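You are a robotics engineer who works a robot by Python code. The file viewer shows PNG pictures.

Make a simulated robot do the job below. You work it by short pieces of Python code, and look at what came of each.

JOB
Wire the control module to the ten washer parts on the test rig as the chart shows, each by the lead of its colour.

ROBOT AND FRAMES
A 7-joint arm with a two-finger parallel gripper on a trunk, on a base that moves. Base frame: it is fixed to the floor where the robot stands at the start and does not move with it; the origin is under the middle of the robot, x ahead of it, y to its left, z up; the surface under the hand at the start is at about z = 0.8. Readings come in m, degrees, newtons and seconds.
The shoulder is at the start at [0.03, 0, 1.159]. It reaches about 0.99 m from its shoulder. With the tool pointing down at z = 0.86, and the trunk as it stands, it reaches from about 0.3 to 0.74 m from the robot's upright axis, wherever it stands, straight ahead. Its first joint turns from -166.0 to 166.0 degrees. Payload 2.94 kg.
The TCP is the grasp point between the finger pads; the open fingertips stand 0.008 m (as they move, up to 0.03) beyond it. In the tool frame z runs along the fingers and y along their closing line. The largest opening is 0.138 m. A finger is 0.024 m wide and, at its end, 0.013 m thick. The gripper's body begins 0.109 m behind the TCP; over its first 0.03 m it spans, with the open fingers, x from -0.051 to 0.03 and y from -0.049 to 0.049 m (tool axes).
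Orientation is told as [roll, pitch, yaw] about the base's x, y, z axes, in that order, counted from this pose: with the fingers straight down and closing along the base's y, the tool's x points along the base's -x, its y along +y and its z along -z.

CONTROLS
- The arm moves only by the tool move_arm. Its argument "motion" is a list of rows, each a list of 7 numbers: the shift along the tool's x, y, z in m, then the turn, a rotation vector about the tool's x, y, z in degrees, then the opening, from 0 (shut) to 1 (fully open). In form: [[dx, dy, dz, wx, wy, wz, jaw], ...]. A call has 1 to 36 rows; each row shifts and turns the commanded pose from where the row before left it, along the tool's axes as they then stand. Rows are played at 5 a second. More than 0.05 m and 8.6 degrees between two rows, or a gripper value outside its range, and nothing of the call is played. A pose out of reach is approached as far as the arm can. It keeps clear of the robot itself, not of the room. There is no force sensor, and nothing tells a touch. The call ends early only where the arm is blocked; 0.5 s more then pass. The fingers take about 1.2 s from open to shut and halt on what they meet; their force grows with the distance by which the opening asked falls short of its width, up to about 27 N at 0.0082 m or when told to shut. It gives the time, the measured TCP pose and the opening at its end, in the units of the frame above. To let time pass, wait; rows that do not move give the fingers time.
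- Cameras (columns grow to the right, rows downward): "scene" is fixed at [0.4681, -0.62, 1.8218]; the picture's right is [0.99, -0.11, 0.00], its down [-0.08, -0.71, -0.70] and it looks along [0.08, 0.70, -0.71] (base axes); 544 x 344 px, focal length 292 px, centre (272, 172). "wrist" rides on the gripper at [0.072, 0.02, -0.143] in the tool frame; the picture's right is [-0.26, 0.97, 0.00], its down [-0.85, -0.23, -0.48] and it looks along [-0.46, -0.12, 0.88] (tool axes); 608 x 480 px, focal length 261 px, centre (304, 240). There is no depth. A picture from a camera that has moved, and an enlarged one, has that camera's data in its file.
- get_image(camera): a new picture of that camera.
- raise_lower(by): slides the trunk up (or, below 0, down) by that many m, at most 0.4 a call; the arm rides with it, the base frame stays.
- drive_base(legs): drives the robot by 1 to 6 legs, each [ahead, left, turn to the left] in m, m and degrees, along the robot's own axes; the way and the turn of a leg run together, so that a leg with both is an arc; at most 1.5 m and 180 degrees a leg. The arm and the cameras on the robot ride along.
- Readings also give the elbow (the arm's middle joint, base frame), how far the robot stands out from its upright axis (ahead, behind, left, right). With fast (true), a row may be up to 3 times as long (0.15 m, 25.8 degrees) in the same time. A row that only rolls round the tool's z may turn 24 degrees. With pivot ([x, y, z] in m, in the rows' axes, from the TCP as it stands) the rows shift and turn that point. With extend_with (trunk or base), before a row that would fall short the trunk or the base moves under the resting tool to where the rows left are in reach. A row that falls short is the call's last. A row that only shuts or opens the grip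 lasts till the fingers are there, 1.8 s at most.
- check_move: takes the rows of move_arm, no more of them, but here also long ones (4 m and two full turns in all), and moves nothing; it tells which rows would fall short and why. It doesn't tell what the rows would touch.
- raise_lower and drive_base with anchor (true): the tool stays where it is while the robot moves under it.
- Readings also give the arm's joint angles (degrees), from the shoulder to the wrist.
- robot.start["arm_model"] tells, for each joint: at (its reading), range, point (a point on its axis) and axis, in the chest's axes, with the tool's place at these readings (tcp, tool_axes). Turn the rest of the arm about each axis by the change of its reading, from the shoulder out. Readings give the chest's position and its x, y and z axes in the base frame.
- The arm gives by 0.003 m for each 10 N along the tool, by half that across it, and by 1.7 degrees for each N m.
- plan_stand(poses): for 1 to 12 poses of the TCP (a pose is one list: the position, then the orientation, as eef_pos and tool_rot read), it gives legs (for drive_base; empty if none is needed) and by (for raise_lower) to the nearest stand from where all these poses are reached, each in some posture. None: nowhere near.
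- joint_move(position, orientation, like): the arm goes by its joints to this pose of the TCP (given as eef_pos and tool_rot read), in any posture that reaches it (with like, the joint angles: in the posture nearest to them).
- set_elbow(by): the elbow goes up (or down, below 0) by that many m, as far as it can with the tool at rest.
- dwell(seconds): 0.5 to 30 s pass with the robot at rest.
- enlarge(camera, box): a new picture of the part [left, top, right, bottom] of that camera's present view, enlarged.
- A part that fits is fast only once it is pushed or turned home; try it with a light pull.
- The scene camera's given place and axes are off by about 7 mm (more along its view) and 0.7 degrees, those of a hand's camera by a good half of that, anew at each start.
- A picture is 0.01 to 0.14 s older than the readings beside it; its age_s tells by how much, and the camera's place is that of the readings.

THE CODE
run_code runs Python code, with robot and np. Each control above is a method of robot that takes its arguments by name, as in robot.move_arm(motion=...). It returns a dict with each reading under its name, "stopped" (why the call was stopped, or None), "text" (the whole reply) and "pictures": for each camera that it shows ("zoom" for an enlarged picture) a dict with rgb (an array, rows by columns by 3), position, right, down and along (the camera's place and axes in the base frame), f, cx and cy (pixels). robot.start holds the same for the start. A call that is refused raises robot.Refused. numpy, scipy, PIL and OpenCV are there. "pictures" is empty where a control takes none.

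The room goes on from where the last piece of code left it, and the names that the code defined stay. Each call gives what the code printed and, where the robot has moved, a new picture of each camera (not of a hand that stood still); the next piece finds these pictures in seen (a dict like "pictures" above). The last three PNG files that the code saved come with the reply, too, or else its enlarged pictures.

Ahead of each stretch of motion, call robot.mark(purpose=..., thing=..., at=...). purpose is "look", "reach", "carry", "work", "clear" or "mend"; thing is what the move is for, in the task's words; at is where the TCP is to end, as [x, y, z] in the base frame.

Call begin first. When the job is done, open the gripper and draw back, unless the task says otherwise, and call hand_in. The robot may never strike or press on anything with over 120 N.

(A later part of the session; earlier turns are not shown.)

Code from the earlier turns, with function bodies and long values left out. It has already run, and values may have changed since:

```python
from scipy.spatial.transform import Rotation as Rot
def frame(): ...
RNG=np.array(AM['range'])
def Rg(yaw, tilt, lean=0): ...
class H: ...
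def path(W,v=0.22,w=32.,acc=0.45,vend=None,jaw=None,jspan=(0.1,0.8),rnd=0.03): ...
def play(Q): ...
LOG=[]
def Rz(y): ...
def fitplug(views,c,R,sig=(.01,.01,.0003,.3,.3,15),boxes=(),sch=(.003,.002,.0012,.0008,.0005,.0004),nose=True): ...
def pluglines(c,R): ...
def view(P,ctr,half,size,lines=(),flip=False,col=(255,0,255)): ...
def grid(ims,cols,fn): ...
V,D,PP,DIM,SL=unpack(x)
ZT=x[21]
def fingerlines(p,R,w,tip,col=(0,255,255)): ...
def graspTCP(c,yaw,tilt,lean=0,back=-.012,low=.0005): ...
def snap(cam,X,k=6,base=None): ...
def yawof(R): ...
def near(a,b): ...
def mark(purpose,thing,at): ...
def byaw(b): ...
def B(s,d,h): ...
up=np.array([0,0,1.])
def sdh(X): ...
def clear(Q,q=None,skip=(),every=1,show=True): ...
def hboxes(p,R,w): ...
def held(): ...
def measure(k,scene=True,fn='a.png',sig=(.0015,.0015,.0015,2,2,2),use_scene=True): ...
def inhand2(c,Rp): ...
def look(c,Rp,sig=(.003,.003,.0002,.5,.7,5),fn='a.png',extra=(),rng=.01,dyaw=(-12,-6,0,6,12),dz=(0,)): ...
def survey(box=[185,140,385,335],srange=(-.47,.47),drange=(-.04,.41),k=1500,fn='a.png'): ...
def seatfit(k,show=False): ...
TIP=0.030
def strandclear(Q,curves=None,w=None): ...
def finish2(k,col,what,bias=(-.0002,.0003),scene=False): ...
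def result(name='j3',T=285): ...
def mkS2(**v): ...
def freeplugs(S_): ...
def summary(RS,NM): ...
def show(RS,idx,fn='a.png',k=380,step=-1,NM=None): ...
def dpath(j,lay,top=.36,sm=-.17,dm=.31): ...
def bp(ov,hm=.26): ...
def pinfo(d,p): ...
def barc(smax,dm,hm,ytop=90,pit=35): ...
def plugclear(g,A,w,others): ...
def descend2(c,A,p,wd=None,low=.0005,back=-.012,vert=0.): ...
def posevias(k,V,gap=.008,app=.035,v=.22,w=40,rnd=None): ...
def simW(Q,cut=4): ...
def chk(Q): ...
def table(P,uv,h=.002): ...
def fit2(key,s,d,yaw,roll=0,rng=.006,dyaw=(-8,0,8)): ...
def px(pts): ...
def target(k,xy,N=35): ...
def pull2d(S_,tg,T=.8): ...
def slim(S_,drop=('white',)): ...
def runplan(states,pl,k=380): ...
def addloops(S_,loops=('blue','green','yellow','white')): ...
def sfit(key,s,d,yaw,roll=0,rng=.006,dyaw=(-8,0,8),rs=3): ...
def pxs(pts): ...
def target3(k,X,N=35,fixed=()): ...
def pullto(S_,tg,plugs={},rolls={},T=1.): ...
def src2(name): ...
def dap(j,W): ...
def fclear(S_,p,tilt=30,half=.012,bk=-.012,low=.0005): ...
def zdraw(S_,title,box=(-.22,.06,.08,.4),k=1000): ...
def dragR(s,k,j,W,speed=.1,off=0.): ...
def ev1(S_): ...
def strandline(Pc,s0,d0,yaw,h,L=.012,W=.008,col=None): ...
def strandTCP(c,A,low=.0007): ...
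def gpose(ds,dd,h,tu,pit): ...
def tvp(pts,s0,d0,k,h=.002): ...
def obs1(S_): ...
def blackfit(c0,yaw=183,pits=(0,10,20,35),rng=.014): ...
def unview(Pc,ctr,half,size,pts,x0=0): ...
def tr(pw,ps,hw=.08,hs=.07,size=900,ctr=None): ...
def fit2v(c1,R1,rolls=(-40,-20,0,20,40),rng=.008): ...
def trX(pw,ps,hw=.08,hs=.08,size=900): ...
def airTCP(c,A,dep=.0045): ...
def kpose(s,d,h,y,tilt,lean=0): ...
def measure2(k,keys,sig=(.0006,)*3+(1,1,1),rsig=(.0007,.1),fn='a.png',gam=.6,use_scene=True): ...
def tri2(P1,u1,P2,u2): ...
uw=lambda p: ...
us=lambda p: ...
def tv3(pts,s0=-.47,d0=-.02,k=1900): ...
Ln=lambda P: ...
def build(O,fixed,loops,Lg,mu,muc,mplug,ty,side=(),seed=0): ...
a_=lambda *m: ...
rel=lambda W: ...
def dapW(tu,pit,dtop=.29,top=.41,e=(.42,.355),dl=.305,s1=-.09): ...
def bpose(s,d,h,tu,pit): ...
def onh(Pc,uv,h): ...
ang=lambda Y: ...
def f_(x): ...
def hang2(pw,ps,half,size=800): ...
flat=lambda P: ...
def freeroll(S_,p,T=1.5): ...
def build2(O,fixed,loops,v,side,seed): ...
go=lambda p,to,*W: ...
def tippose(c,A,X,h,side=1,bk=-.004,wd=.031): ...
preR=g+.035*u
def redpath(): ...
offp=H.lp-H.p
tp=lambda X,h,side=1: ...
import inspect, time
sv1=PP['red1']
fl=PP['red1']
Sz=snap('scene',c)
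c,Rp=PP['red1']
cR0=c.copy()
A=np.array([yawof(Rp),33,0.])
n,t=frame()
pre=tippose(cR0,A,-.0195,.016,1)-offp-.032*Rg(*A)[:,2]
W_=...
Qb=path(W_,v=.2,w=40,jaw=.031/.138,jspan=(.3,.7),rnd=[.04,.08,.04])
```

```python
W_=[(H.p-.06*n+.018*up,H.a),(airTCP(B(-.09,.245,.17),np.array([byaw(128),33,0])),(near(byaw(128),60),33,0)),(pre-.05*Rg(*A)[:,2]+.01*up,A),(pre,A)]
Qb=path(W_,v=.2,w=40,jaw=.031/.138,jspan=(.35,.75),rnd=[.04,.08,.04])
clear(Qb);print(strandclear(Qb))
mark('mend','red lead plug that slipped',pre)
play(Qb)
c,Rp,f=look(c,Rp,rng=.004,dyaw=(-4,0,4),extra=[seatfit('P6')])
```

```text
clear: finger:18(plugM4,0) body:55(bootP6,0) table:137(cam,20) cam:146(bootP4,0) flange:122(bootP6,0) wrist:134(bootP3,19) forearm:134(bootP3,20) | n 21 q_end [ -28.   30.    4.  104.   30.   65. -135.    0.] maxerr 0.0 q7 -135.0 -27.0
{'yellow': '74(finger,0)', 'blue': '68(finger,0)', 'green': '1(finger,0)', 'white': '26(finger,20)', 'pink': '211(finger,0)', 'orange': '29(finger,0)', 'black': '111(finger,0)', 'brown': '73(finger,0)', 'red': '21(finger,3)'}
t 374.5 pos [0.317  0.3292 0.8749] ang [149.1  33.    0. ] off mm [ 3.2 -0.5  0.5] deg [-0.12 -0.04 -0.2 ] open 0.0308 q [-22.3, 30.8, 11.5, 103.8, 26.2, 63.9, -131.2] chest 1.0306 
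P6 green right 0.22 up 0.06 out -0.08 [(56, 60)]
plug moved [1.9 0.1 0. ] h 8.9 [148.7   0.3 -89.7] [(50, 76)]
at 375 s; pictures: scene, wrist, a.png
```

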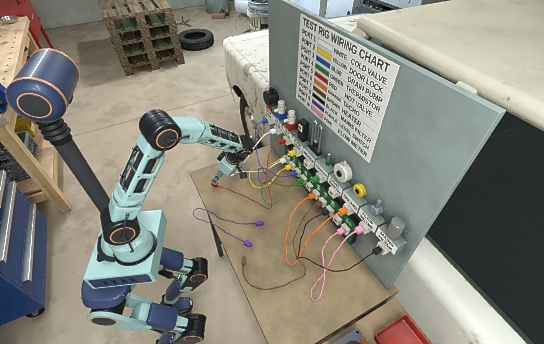

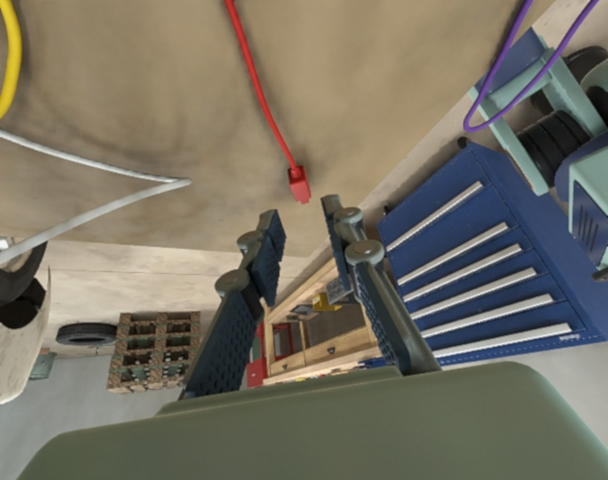

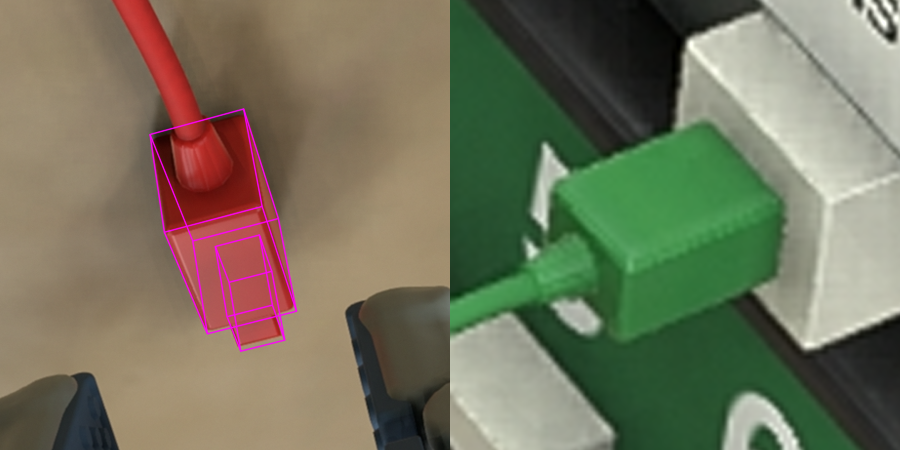

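```python
cR0=c.copy();A=np.array([yawof(Rp),33,0.]);offp=H.lp-H.p;print(offp)
def tp(X,h,side=1): return (tippose(cR0,A,X,h,side)-offp,A)
Qt=path([tp(-.018,.0145),tp(-.0135,.0145),tp(-.0075,.0173),tp(-.001,.0183),tp(.005,.0172)],v=.06,acc=.2,vend=(.021,.016),rnd=[.003,.002,.002,.002])
Ry_=Rz(A[0])
for q in Qt:
    cn=q[0]+offp+Rg(*q[1])@np.array([.012,.0155,TIP]);u_=Ry_.T@(cn-cR0);print(round(u_[0]*1e3,1),round((-u_[1]-.00675)*1e3,1),round((cn[2]-ZT)*1e3,1))
mark('mend','tip the red lead plug flat',Qt[-1][0])
play(Qt+[Qt[-1]]*2)
Wz=snap('wrist',cR0);Sz=snap('scene',cR0)
cf=cR0+Ry_@np.array([0,-.01565,0]);cf[2]=ZT+DIM[2]/2
grid([view(Wz,cf,.028,500,pluglines(cf,Ry_)),view(Sz,cf,.028,500,pluglines(cf,Ry_))],2,'a.png')
```

```text
[ 0.0032 -0.0003  0.0005]
-18.3 -21.2 38.4
-12.9 -20.0 29.4
-6.9 -18.7 19.4
-4.0 -15.6 14.5
-4.0 -12.5 15.0
-4.0 -9.7 16.3
-4.0 -6.7 17.4
-4.0 -3.7 17.9
-4.0 -0.6 18.1
-4.0 2.5 17.7
-4.0 5.0 17.2
t 377.2 pos [0.3169 0.3604 0.8502] ang [148.7  33.    0. ] off mm [3.4 1.6 0.7] deg [-0.1  -0.17  0.15] open 0.0308 q [-26.1, 35.4, 10.9, 100.6, 27.2, 61.2, -129.8] chest 1.0304
at 377 s; pictures: scene, wrist, a.png
```

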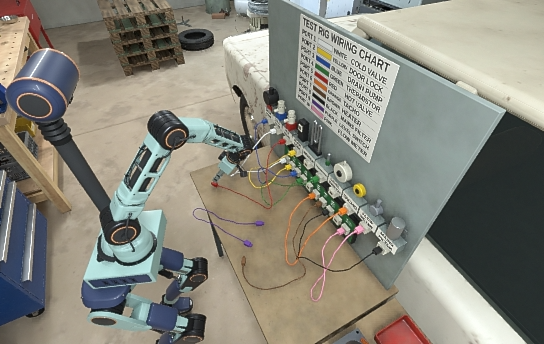

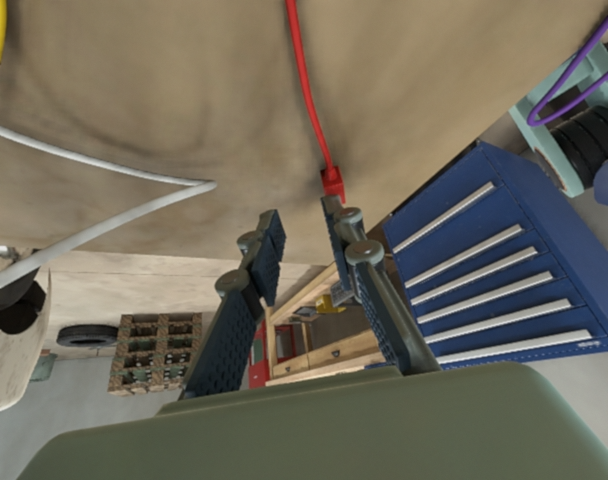

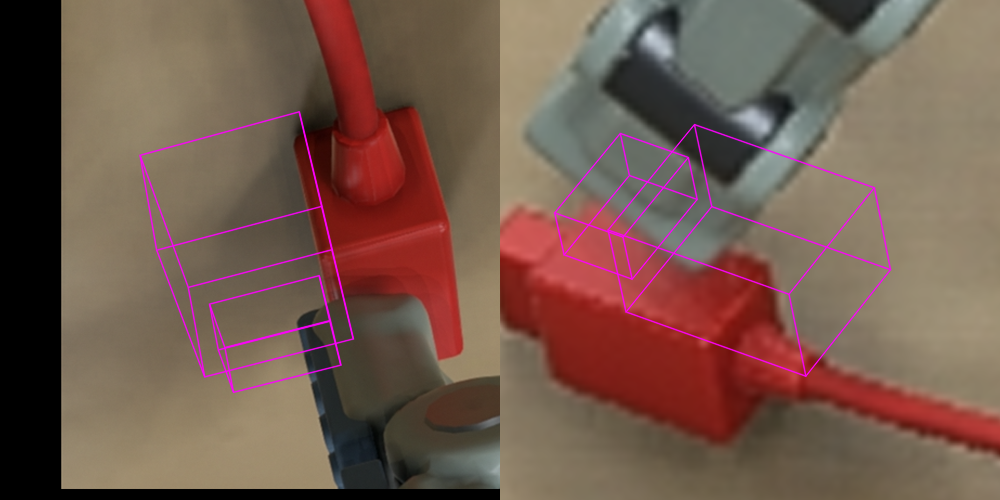

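```python
Wz=snap('wrist',cR0);Sz=snap('scene',cR0+up*.008)
p,R=Wz['tool'];bx=hboxes(p,R,H.r['opening'])
rs=[]
for dr in (0,8,-8):
  for dy in (0,-.002,.002):
    c2,R2,inl=fitplug([Wz,Sz],cR0+Ry_[:,1]*dy,Rp@Rot.from_euler('x',dr,degrees=True).as_matrix(),sig=(.002,.002,.0006,6,2,5),boxes=bx,sch=(.0015,.001,.0008,.0005,.0004))
    rs.append((inl[0][0]+inl[1][0]*.6,c2,R2,inl))
rs.sort(key=lambda r:-r[0])
for r_ in rs[:3]: print((Ry_.T@(r_[1]-cR0)*1e3).round(1),Rot.from_matrix(r_[2]).as_euler('ZYX',degrees=True).round(1),r_[3])
c2,R2=rs[0][1:3]
L=pluglines(c2,R2)+fingerlines(p,R,H.r['opening'],TIP)
grid([view(Wz,c2,.024,600,L),view(Sz,c2+up*.008,.03,600,L),view(Wz,c2,.024,600),view(Sz,c2+up*.008,.03,600)],2,'a.png')
```

```text
[ 2.4 -1.4 -0.8] [147.8   0.6 -91. ] [(40, 74), (55, 77)]
[ 2.4 -1.4 -0.8] [147.8   0.6 -91. ] [(40, 74), (55, 77)]
[ 2.1 -1.2 -0.5] [148.9   0.3 -89.7] [(23, 57), (58, 77)]
at 377 s; pictures: a.png
```

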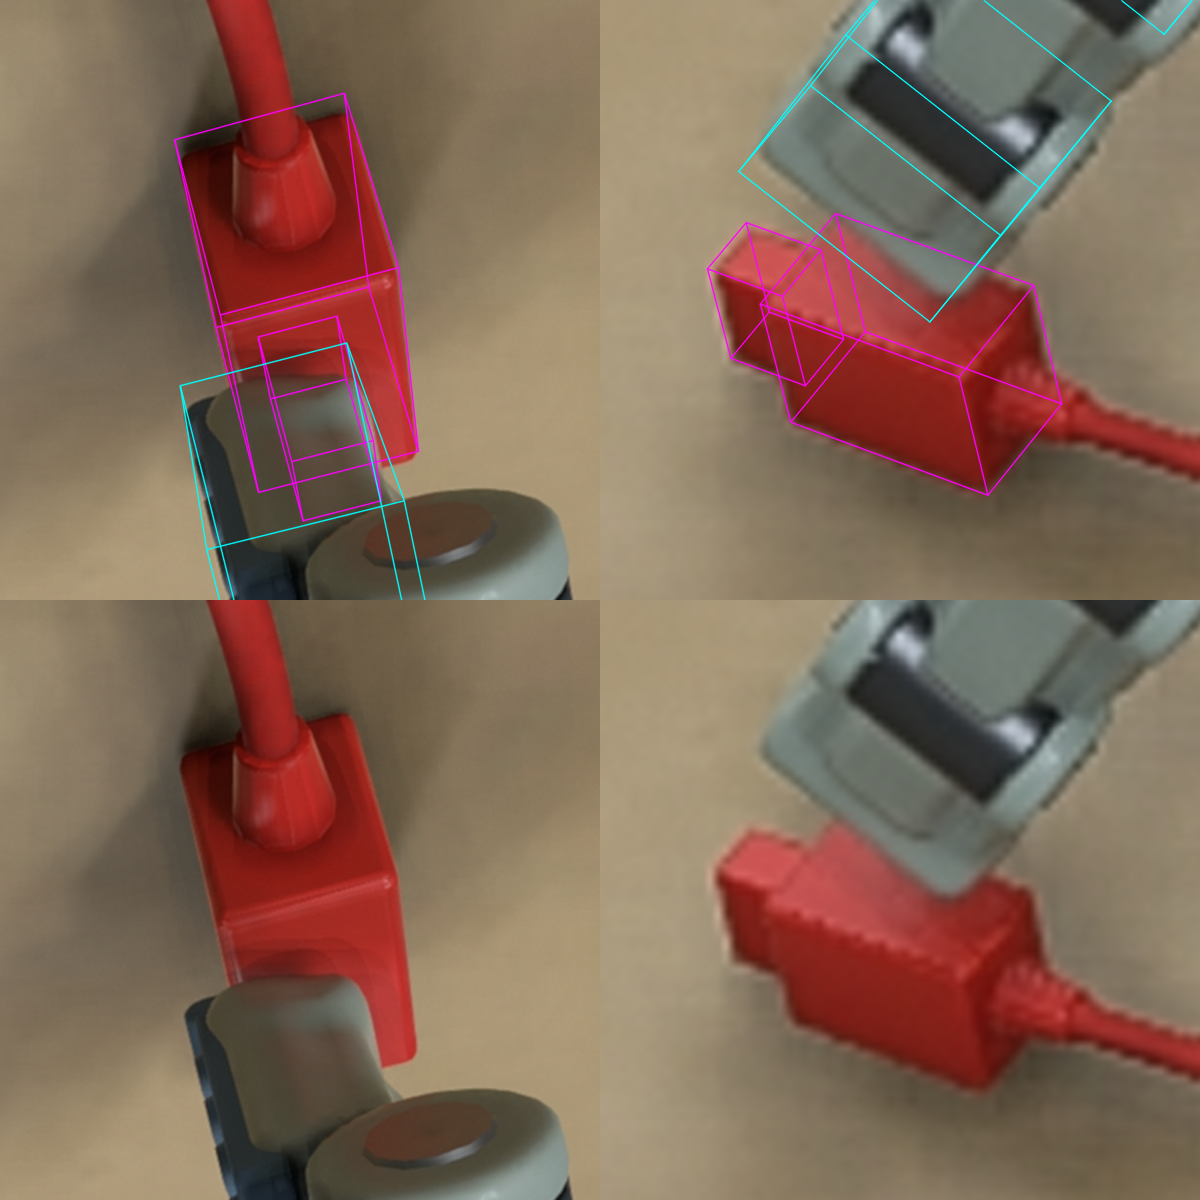

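```python
cR0=cR0+Ry_@np.array([.0022,-.0013,0]);A=np.array([148.4,33,0.]);offp=p-H.p;offp[2]=.001;print(offp)
Ry_=Rz(A[0])
Q1=path([tp(-.004,.0188),tp(-.019,.0185),tp(-.019,.0112),tp(-.0135,.0112),tp(-.008,.0138),tp(-.002,.0151),tp(.004,.0148)],v=.04,acc=.2,vend=(.029,.016),rnd=[.003,.004,.003,.002,.002,.002])
for q in Q1:
    cn=q[0]+offp+Rg(*q[1])@np.array([.012,.0155,TIP]);u_=Ry_.T@(cn-cR0);print(round(u_[0]*1e3,1),round((-u_[1]-.00675)*1e3,1),round((cn[2]-ZT)*1e3,1))
mark('mend','tip the red lead plug flat',Q1[-1][0])
play(Q1+[Q1[-1]]*2)
Wz=snap('wrist',cR0);Sz=snap('scene',cR0)
cf=cR0+Ry_@np.array([0,-.01565,0]);cf[2]=ZT+DIM[2]/2
grid([view(Wz,cf,.028,500,pluglines(cf,Ry_)),view(Sz,cf,.028,500,pluglines(cf,Ry_))],2,'a.png')
```

```text
[0.0023 0.0005 0.001 ]
-4.5 0.0 18.2
-4.0 -7.7 18.7
-4.0 -15.5 18.6
-4.0 -18.8 16.2
-4.0 -18.9 13.1
-4.0 -16.7 11.2
-4.0 -13.6 11.4
-4.0 -10.7 12.5
-4.0 -7.8 13.7
-4.0 -4.8 14.5
-4.0 -1.7 15.0
-4.0 1.4 14.9
-4.0 4.0 14.8
t 380.3 pos [0.3162 0.3608 0.8473] ang [148.4  33.    0. ] off mm [ 1.9 -0.7  0.5] deg [-0.05 -0.09 -0.1 ] open 0.0308 q [-25.7, 35.5, 11.4, 101.1, 27.2, 60.3, -129.5] chest 1.0304
at 380 s; pictures: scene, wrist, a.png
```

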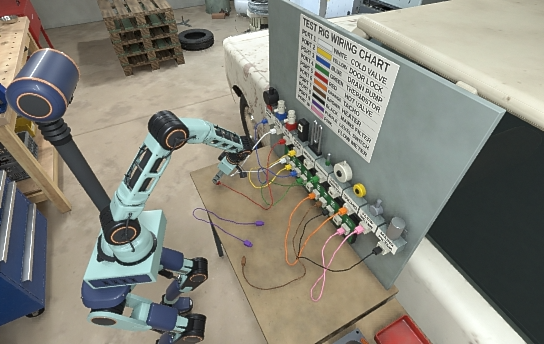

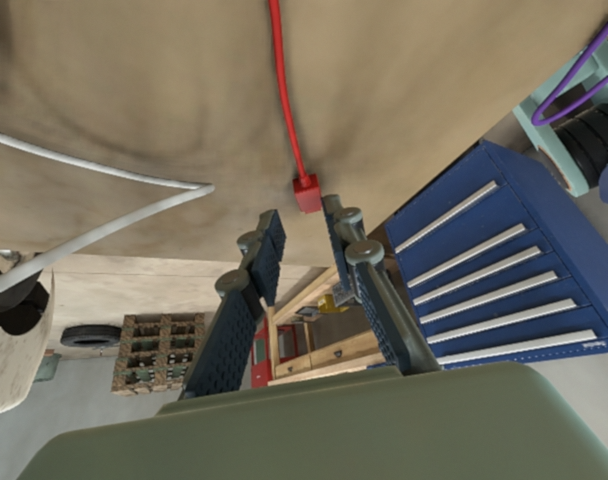

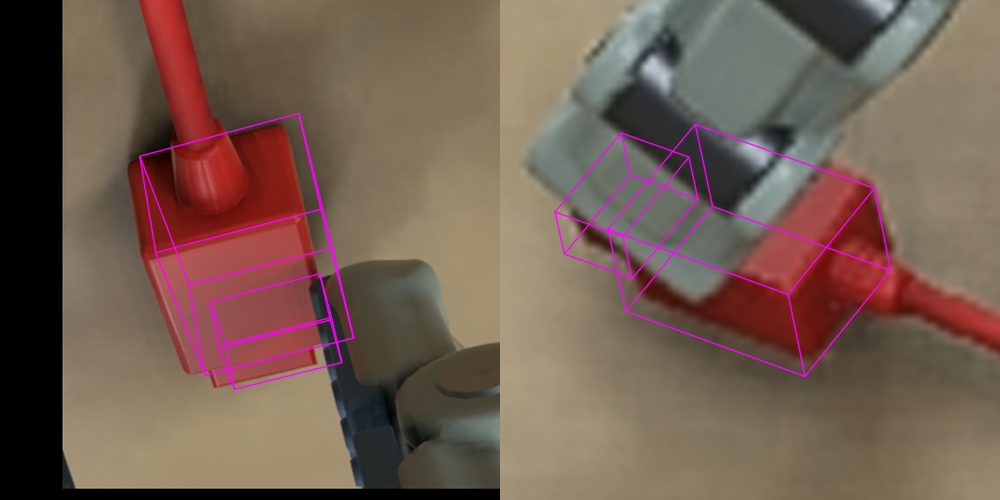

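```python
c,Rp,f=look(cf,Ry_,rng=.004,dyaw=(-4,0,4))
PP['red1']=(c,Rp)
A=np.array([yawof(Rp),33,0.])
LOWD,BACKD=-.0008,-.0098
g=graspTCP(c,*A,low=LOWD,back=BACKD)-(H.lp-H.p)
dl=Rp.T@(g-H.p);print(dl*1e3,H.lp-H.p,g)
mid_=H.p+Rp@np.array([dl[0]*.55,dl[1]*.95,dl[2]*.2])
Qg=path([(mid_,A),(g,A)],v=.05,acc=.2,vend=(.006,.02),rnd=.008)
for q in Qg: print((Rp.T@(q[0]-g)*1e3).round(1))
# earlier grips: commanded heights
for l in LOG:
    if l[0][2]<.84 and abs(l[1][2])<1: print(round(l[4],1),l[0].round(4),l[1].round(1),(l[2]*1e3).round(1),'corner h %.1f'%(((l[0]+l[2]+Rg(*l[1])@np.array([.012,0,TIP]))[2]-ZT)*1e3))
```

```text
plug moved [0.5 2.1 0. ] h 6.8 [146.8   0.8  -0. ] [(45, 58)]
[ -5.4574   7.8971 -14.8854] [ 0.0015 -0.0001  0.0002] [0.3166 0.3511 0.8325]
[ 4.1 -4.6 13.2]
[ 1.5 -0.5  6.8]
[ 0.6 -0.1  2.9]
[0. 0. 0.]
7.2 [ 0.526  -0.071   0.8343] [132.2  30.    0. ] [-0.6 -0.3  0.9] corner h 1.4
8.0 [ 0.526  -0.071   0.8343] [132.2  30.    0. ] [-0.6 -0.2  0.8] corner h 1.3
10.7 [ 0.6406 -0.0017  0.8343] [105.2  30.    0. ] [-0.2  0.6  0.6] corner h 1.1
11.4 [ 0.6406 -0.0017  0.8343] [105.2  30.    0. ] [0.  0.7 0.5] corner h 1.0
36.2 [0.5784 0.2348 0.8352] [120.4  25.    0. ] [ 0.4 -0.5 -0.4] corner h 0.7
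49.6 [ 0.7312 -0.1523  0.8344] [-71.3  30.    0. ] [-1.   0.2 -1.7] corner h -1.1
65.0 [ 0.5821 -0.2484  0.8346] [-98.3  30.    0. ] [ 0.7 -0.3 -1.2] corner h -0.4
82.8 [ 0.4912 -0.1937  0.8352] [-149.6   20.     0. ] [0.4 0.  1.1] corner h 2.2
86.8 [ 0.6732 -0.2473  0.8351] [-46.8  20.    0. ] [0.  1.7 0.3] corner h 1.3
87.5 [ 0.6732 -0.2473  0.8351] [-46.8  20.    0. ] [-0.1  1.8  0.3] corner h 1.3
94.5 [ 0.6395 -0.0033  0.8349] [102.9  30.    0. ] [2.3 0.  0.2] corner h 1.3
113.7 [ 0.4777 -0.1032  0.8343] [175.9  25.    0. ] [ 1.5 -0.3  0.3] corner h 0.5
133.0 [ 0.479  -0.1489  0.834 ] [-145.9   28.     0. ] [ 0.8  0.7 -1. ] corner h -1.0
158.9 [ 0.7014 -0.1449  0.8315] [-95.6  23.    0. ] [-1.2 -0.   3.7] corner h 1.1
178.2 [ 0.6737 -0.2507  0.8329] [-90.5  32.    0. ] [ 0.3 -0.6  1.7] corner h 1.0
193.1 [ 0.5342 -0.1633  0.8309] [-97.6  50.    0. ] [ 1.6  1.1 -0.9] corner h -0.3
210.2 [0.5715 0.0925 0.8337] [-64.6  35.    0. ] [ 0.4 -0.8  0.2] corner h 0.6
223.2 [0.5362 0.0618 0.8331] [-54.3  30.    0. ] [ 1.3 -0.2  0.8] corner h 0.1
239.2 [0.3832 0.433  0.8329] [83.9 41.   0. ] [3.4 1.9 0.1] corner h 0.6
257.9 [0.4234 0.259  0.8354] [114.7  28.    0. ] [2.6 0.5 0.7] corner h 2.1
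271.4 [0.4348 0.1463 0.8312] [20.2  5.   0. ] [0.8 0.7 0. ] corner h -1.6
280.1 [0.3839 0.2071 0.8389] [72.2 10.   0. ] [0.7 1.9 0.6] corner h 6.0
280.9 [0.3839 0.2071 0.8389] [72.2 10.   0. ] [0.6 1.9 0.6] corner h 6.0
285.5 [0.5532 0.1193 0.8363] [119.2  12.    0. ] [1.4 0.1 0.2] corner h 2.8
291.6 [ 0.5119 -0.1553  0.8323] [104.2  12.    0. ] [0.5 0.1 0.1] corner h -1.3
292.4 [ 0.5119 -0.1553  0.8323] [104.2  12.    0. ] [1.3 1.7 0.3] corner h -1.1
296.8 [ 0.4951 -0.0635  0.8323] [97.1 30.   0. ] [0.7 1.2 0.3] corner h -1.2
309.4 [0.3595 0.1198 0.8342] [55.1  5.   0. ] [1.4 1.  0. ] corner h 1.4
322.4 [ 0.5365 -0.3534  0.8357] [25.1  5.   0. ] [-0.2  0.2  0.3] corner h 3.2
340.6 [ 0.5243 -0.3635  0.8357] [25.1  5.   0. ] [-0.  -0.4 -0.6] corner h 2.3
341.4 [ 0.5243 -0.3635  0.8357] [25.1  5.   0. ] [-0.1 -0.3 -0.5] corner h 2.4
347.4 [ 0.5419 -0.1231  0.8332] [134.8  35.    0. ] [ 0.5 -0.3  0.5] corner h 0.4
364.6 [0.3323 0.3244 0.8328] [134.2  35.    0. ] [3.  0.8 1.6] corner h 1.1
at 380 s; pictures: a.png
```

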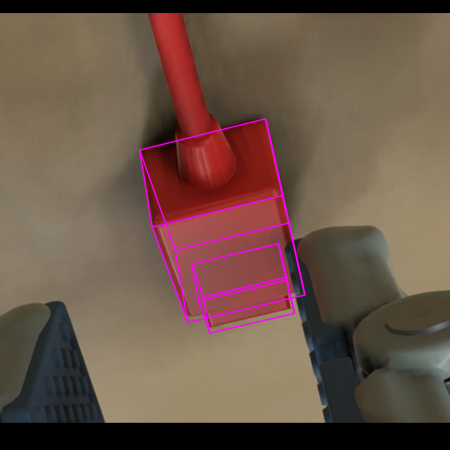

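```python
mark('mend','grip the red lead plug again',g)
play(Qg+[(Qg[-1][0],Qg[-1][1],Qg[-1][2]),(Qg[-1][0],Qg[-1][1],0.)])
inhand2(c,Rp)
Sz=snap('scene',c);c2,R2=held()
grid([H.hview,view(Sz,c2,.025,450,pluglines(c2,R2))],2,'a.png')
```

```text
t 382.1 pos [0.3166 0.3511 0.8325] ang [146.8  33.    0. ] off mm [ 3.3  1.3 -0.4] deg [-0.05 -0.08 -0.1 ] open 0.0179 q [-24.5, 36.2, 11.4, 103.1, 28.0, 57.9, -130.8] chest 1.0304 
in hand [-0.7 -0.  29.1] prior [-0.4  0.4 29. ] yaw,tilt,lean [ 0.1 33.8 -0.2] [(28, 73)]
at 382 s; pictures: scene, wrist, a.png
```

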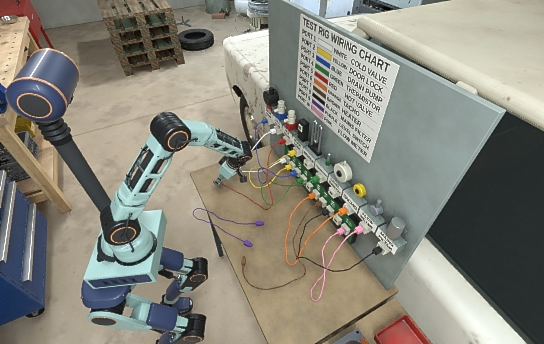

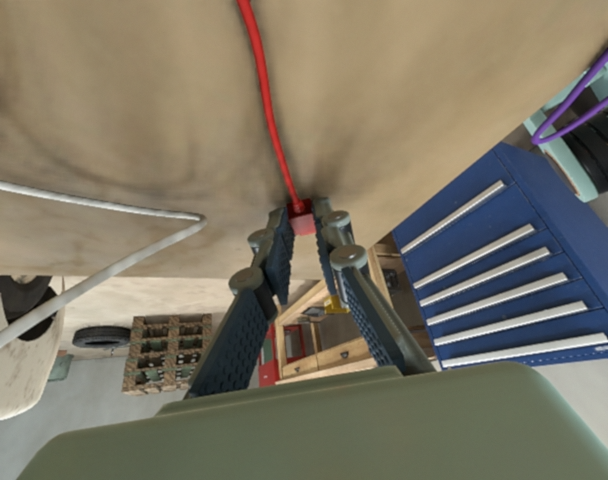

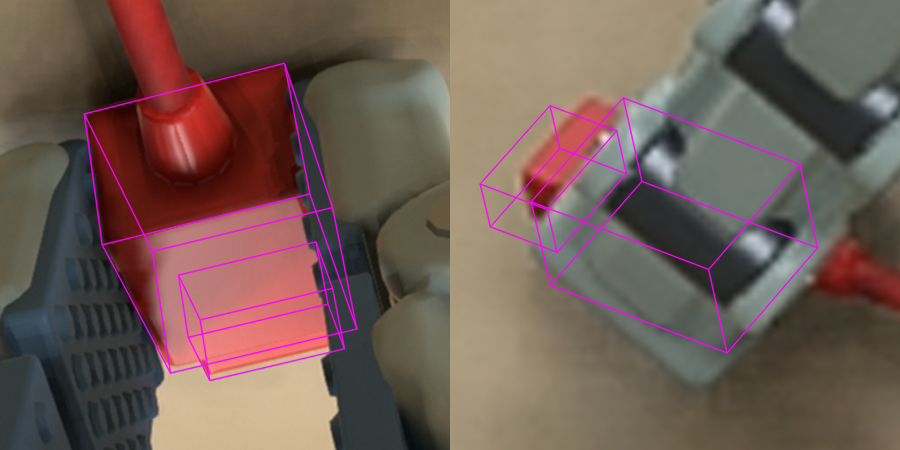

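```python
H.hR=Rg(-.2,33.6,0).T
Q,p1=posevias('M5',[(-.312,.308,.055,213,0),(-.14,.3,.17,142,0),(-.015,.15,.135,93,0)],v=.17,w=36)
clear(Q,skip=('M5',));print(strandclear(Q))
mark('carry','red lead plug to port 5',p1)
r=play(Q)
if r['opening']>.012: measure('M5',sig=(.0008,)*3+(1,1,1))
```

```text
clear: finger:16(plugM4,24) body:39(bootP6,24) table:103(cam,0) cam:130(bootP4,24) flange:108(bootP6,24) wrist:120(bootP3,0) forearm:120(bootP3,0) | n 25 q_end [-16.  28.  -2.  98.  13.  21. -18.   0.] maxerr 0.0 q7 -134.0 -18.0
{'yellow': '65(body,24)', 'blue': '64(body,0)', 'green': '1(finger,23)', 'white': '11(finger,0)', 'pink': '210(finger,24)', 'orange': '27(finger,24)', 'black': '111(finger,22)', 'brown': '69(finger,24)', 'red': '30(finger,19)'}
t 387.6 pos [0.6576 0.1756 0.9298] ang [21.  33.6  0. ] off mm [ 2.5 -0.3  3.2] deg [-0.23 -0.09  0.01] open 0.0179 q [-22.4, 28.0, -11.0, 97.3, 22.8, 23.1, -25.4] chest 1.0291 
wrist reg [ 0.15 -0.31 -0.72  0.03 -0.    0.01] {'M9': 24}
scene reg [ 0.01 -0.02  0.01] {'M5': 9, 'P5': 17}
nose: right 1.66 up 2.04 gap 6.67 mm; yaw,pitch,roll [-0.4 -0.2  0. ] [(30, 73), (7, 79)] hand [ 0.2  0.1 29.1] moved [0.9 0.1 0.1] [ 0.2 33.3 -0.2] off [ 2.3 -1.9  2.8]
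at 388 s; pictures: scene, wrist, a.png
```

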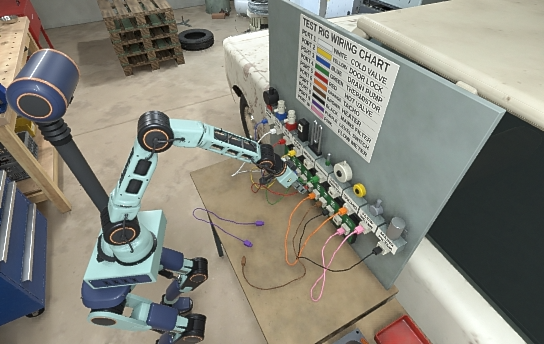

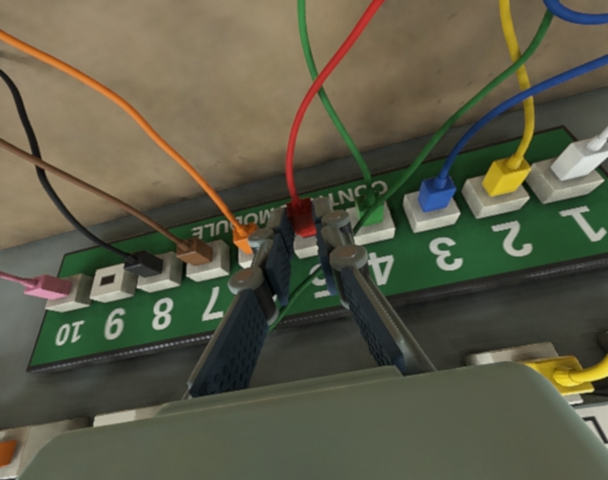

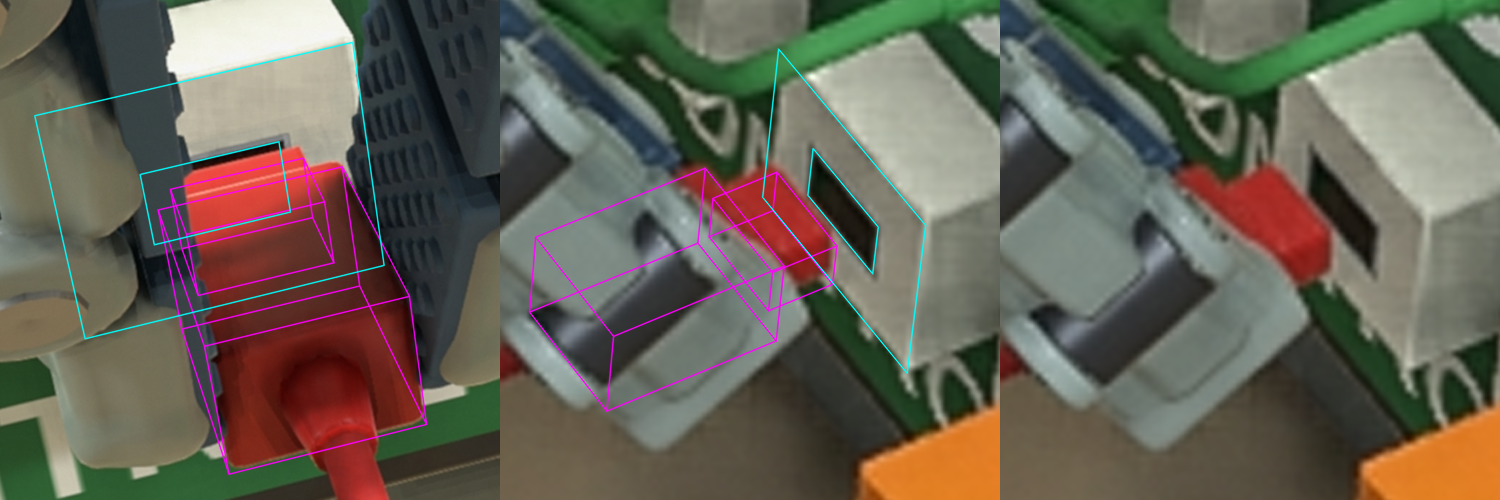

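```python
H.hc=np.array([-.0007,.0001,.0291]);H.hR=Rg(0,33.6,0).T
measure2('M5',['M5','M9'])
```

```text
wrist reg [-0.13 -0.11 -0.53  0.04  0.01 -0.  ] {'M9': 24}
scene reg [ 0.01 -0.01  0.01] {'M5': 9, 'P5': 16}
nose: right 1.36 up 2.14 gap 6.66 mm [-0.3 -0.1 -0.2] [(31, 73), (8, 79)] hand [ 0.   0.1 29.3] moved [ 0.7 -0.   0.2] [ 0.2 33.4 -0. ] off [ 2.  -1.7  3. ]
at 388 s; pictures: a.png
```

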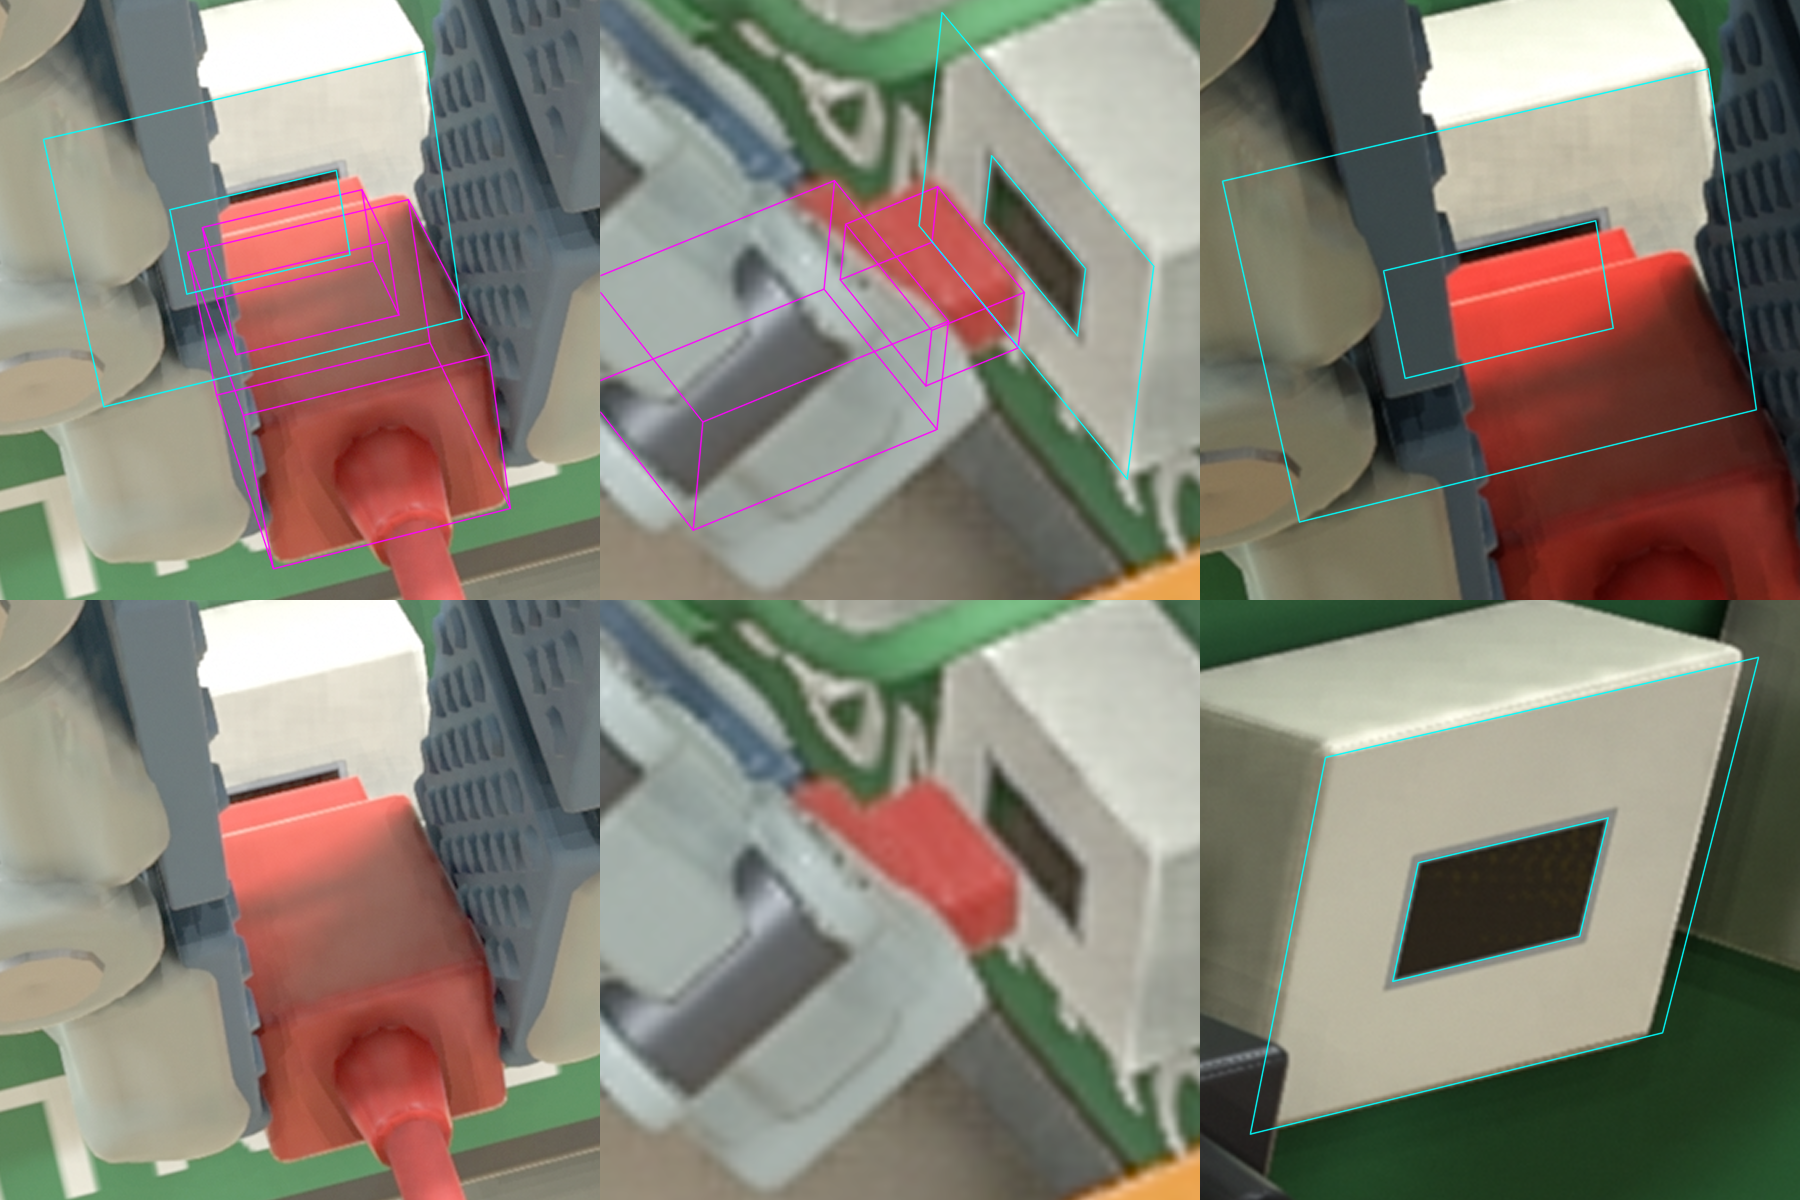

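```python
p,R=H.tool
hc0=H.hc.copy()
H.hc=hc0+R.T@(up*.0009)
measure2('M5',['M5','M9'],sig=(.0003,.0003,.0003,.7,.7,.7))
```

```text
wrist reg [-0.13 -0.11 -0.53  0.04  0.01 -0.  ] {'M9': 24}
scene reg [ 0.03 -0.02  0.  ] {'M5': 8, 'P5': 16}
nose: right 1.25 up 3.18 gap 6.71 mm [-0.2 -0.6 -0.1] [(19, 73), (14, 79)] hand [-0.4  0.1 28.5] moved [0.1 0.1 0. ] [ 0.1 33.  -0.1] off [ 2.  -1.7  3. ]
at 388 s; pictures: a.png
```

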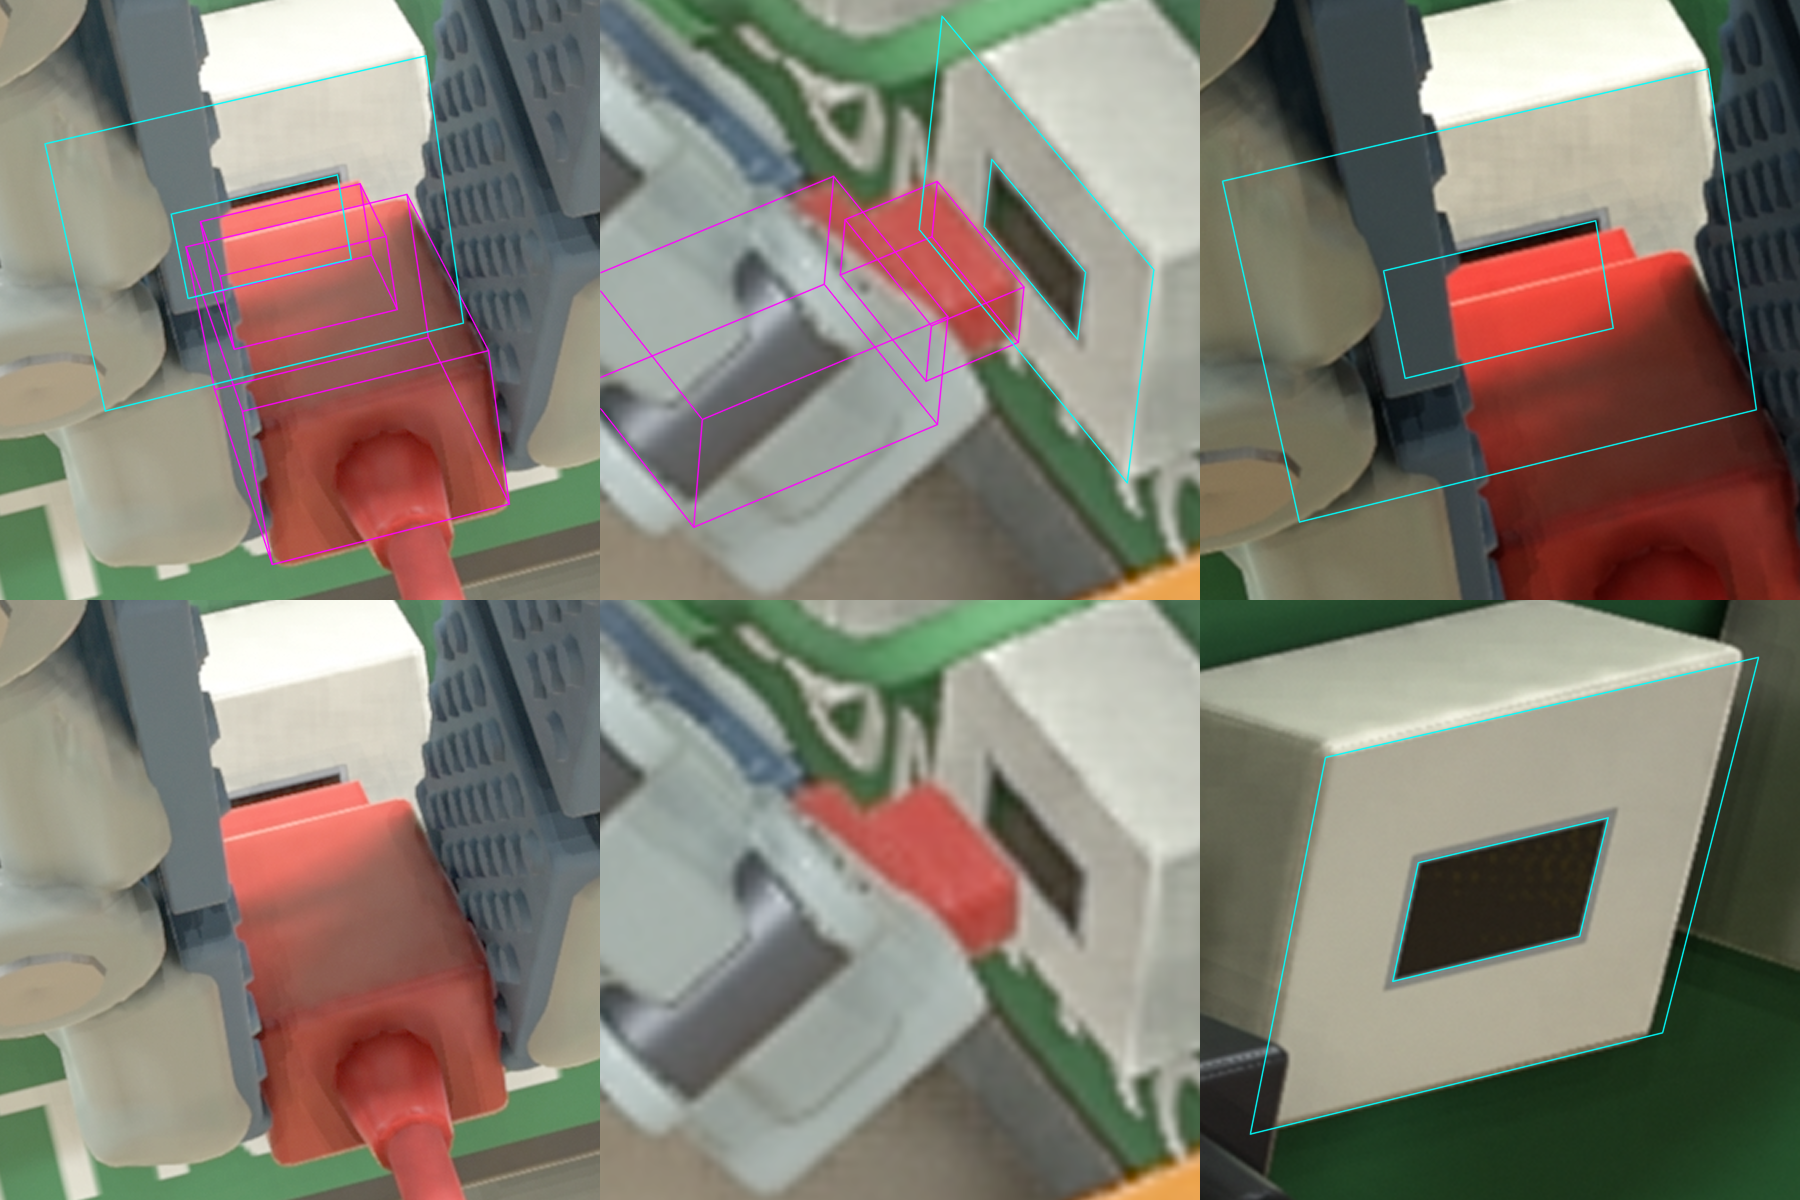

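```python
finish2('M5','red','plug the red lead into port 5',bias=(-.0001,.0006))
```

```text
t 389.1 pos [0.6687 0.1813 0.9275] ang [21.2 33.2  0.1] off mm [-1.  -2.   1.5] deg [-0.15 -0.05 -0.04] open 0.0179 q [-22.7, 29.8, -11.3, 94.9, 22.5, 24.2, -24.6] chest 1.0292 
wrist reg [ 0.69 -0.94  0.78 -0.02 -0.02  0.03] {'M9': 24}
nose: right -0.36 up 0.06 gap -1.56 mm; yaw,pitch,roll [-0.1 -0.8 -0.2] [(27, 73)] hand [ 0.   0.2 28.6] moved [0.4 0.1 0.1] [-0.1 32.2  0.1] off [-1.4 -2.7  2.6]
  lag 3.6
t 390.8 pos [0.6713 0.1823 0.9275] ang [21.2 33.2  0.1] off mm [ 1.3 -0.9  1.7] deg [-0.12 -0.14 -0.14] open 0.0179 q [-22.7, 30.4, -11.3, 93.8, 22.3, 24.4, -24.2] chest 1.0291 
wrist reg [ 0.65 -0.51  0.29 -0.01 -0.01  0.03] {'M9': 24}
scene reg [ 0.01 -0.    0.  ] {'P5': 14}
nose: right -0.02 up 0.20 gap -7.51 mm; yaw,pitch,roll [-0.1 -1.  -0.2] [(26, 73)] hand [ 0.2  0.2 28.6] moved [ 0.2 -0.   0. ] [-0.1 32.3  0.1] off [ 1.7 -1.9  2.7]
  pull lag 0.4
at 391 s; pictures: scene, wrist, a.png
```

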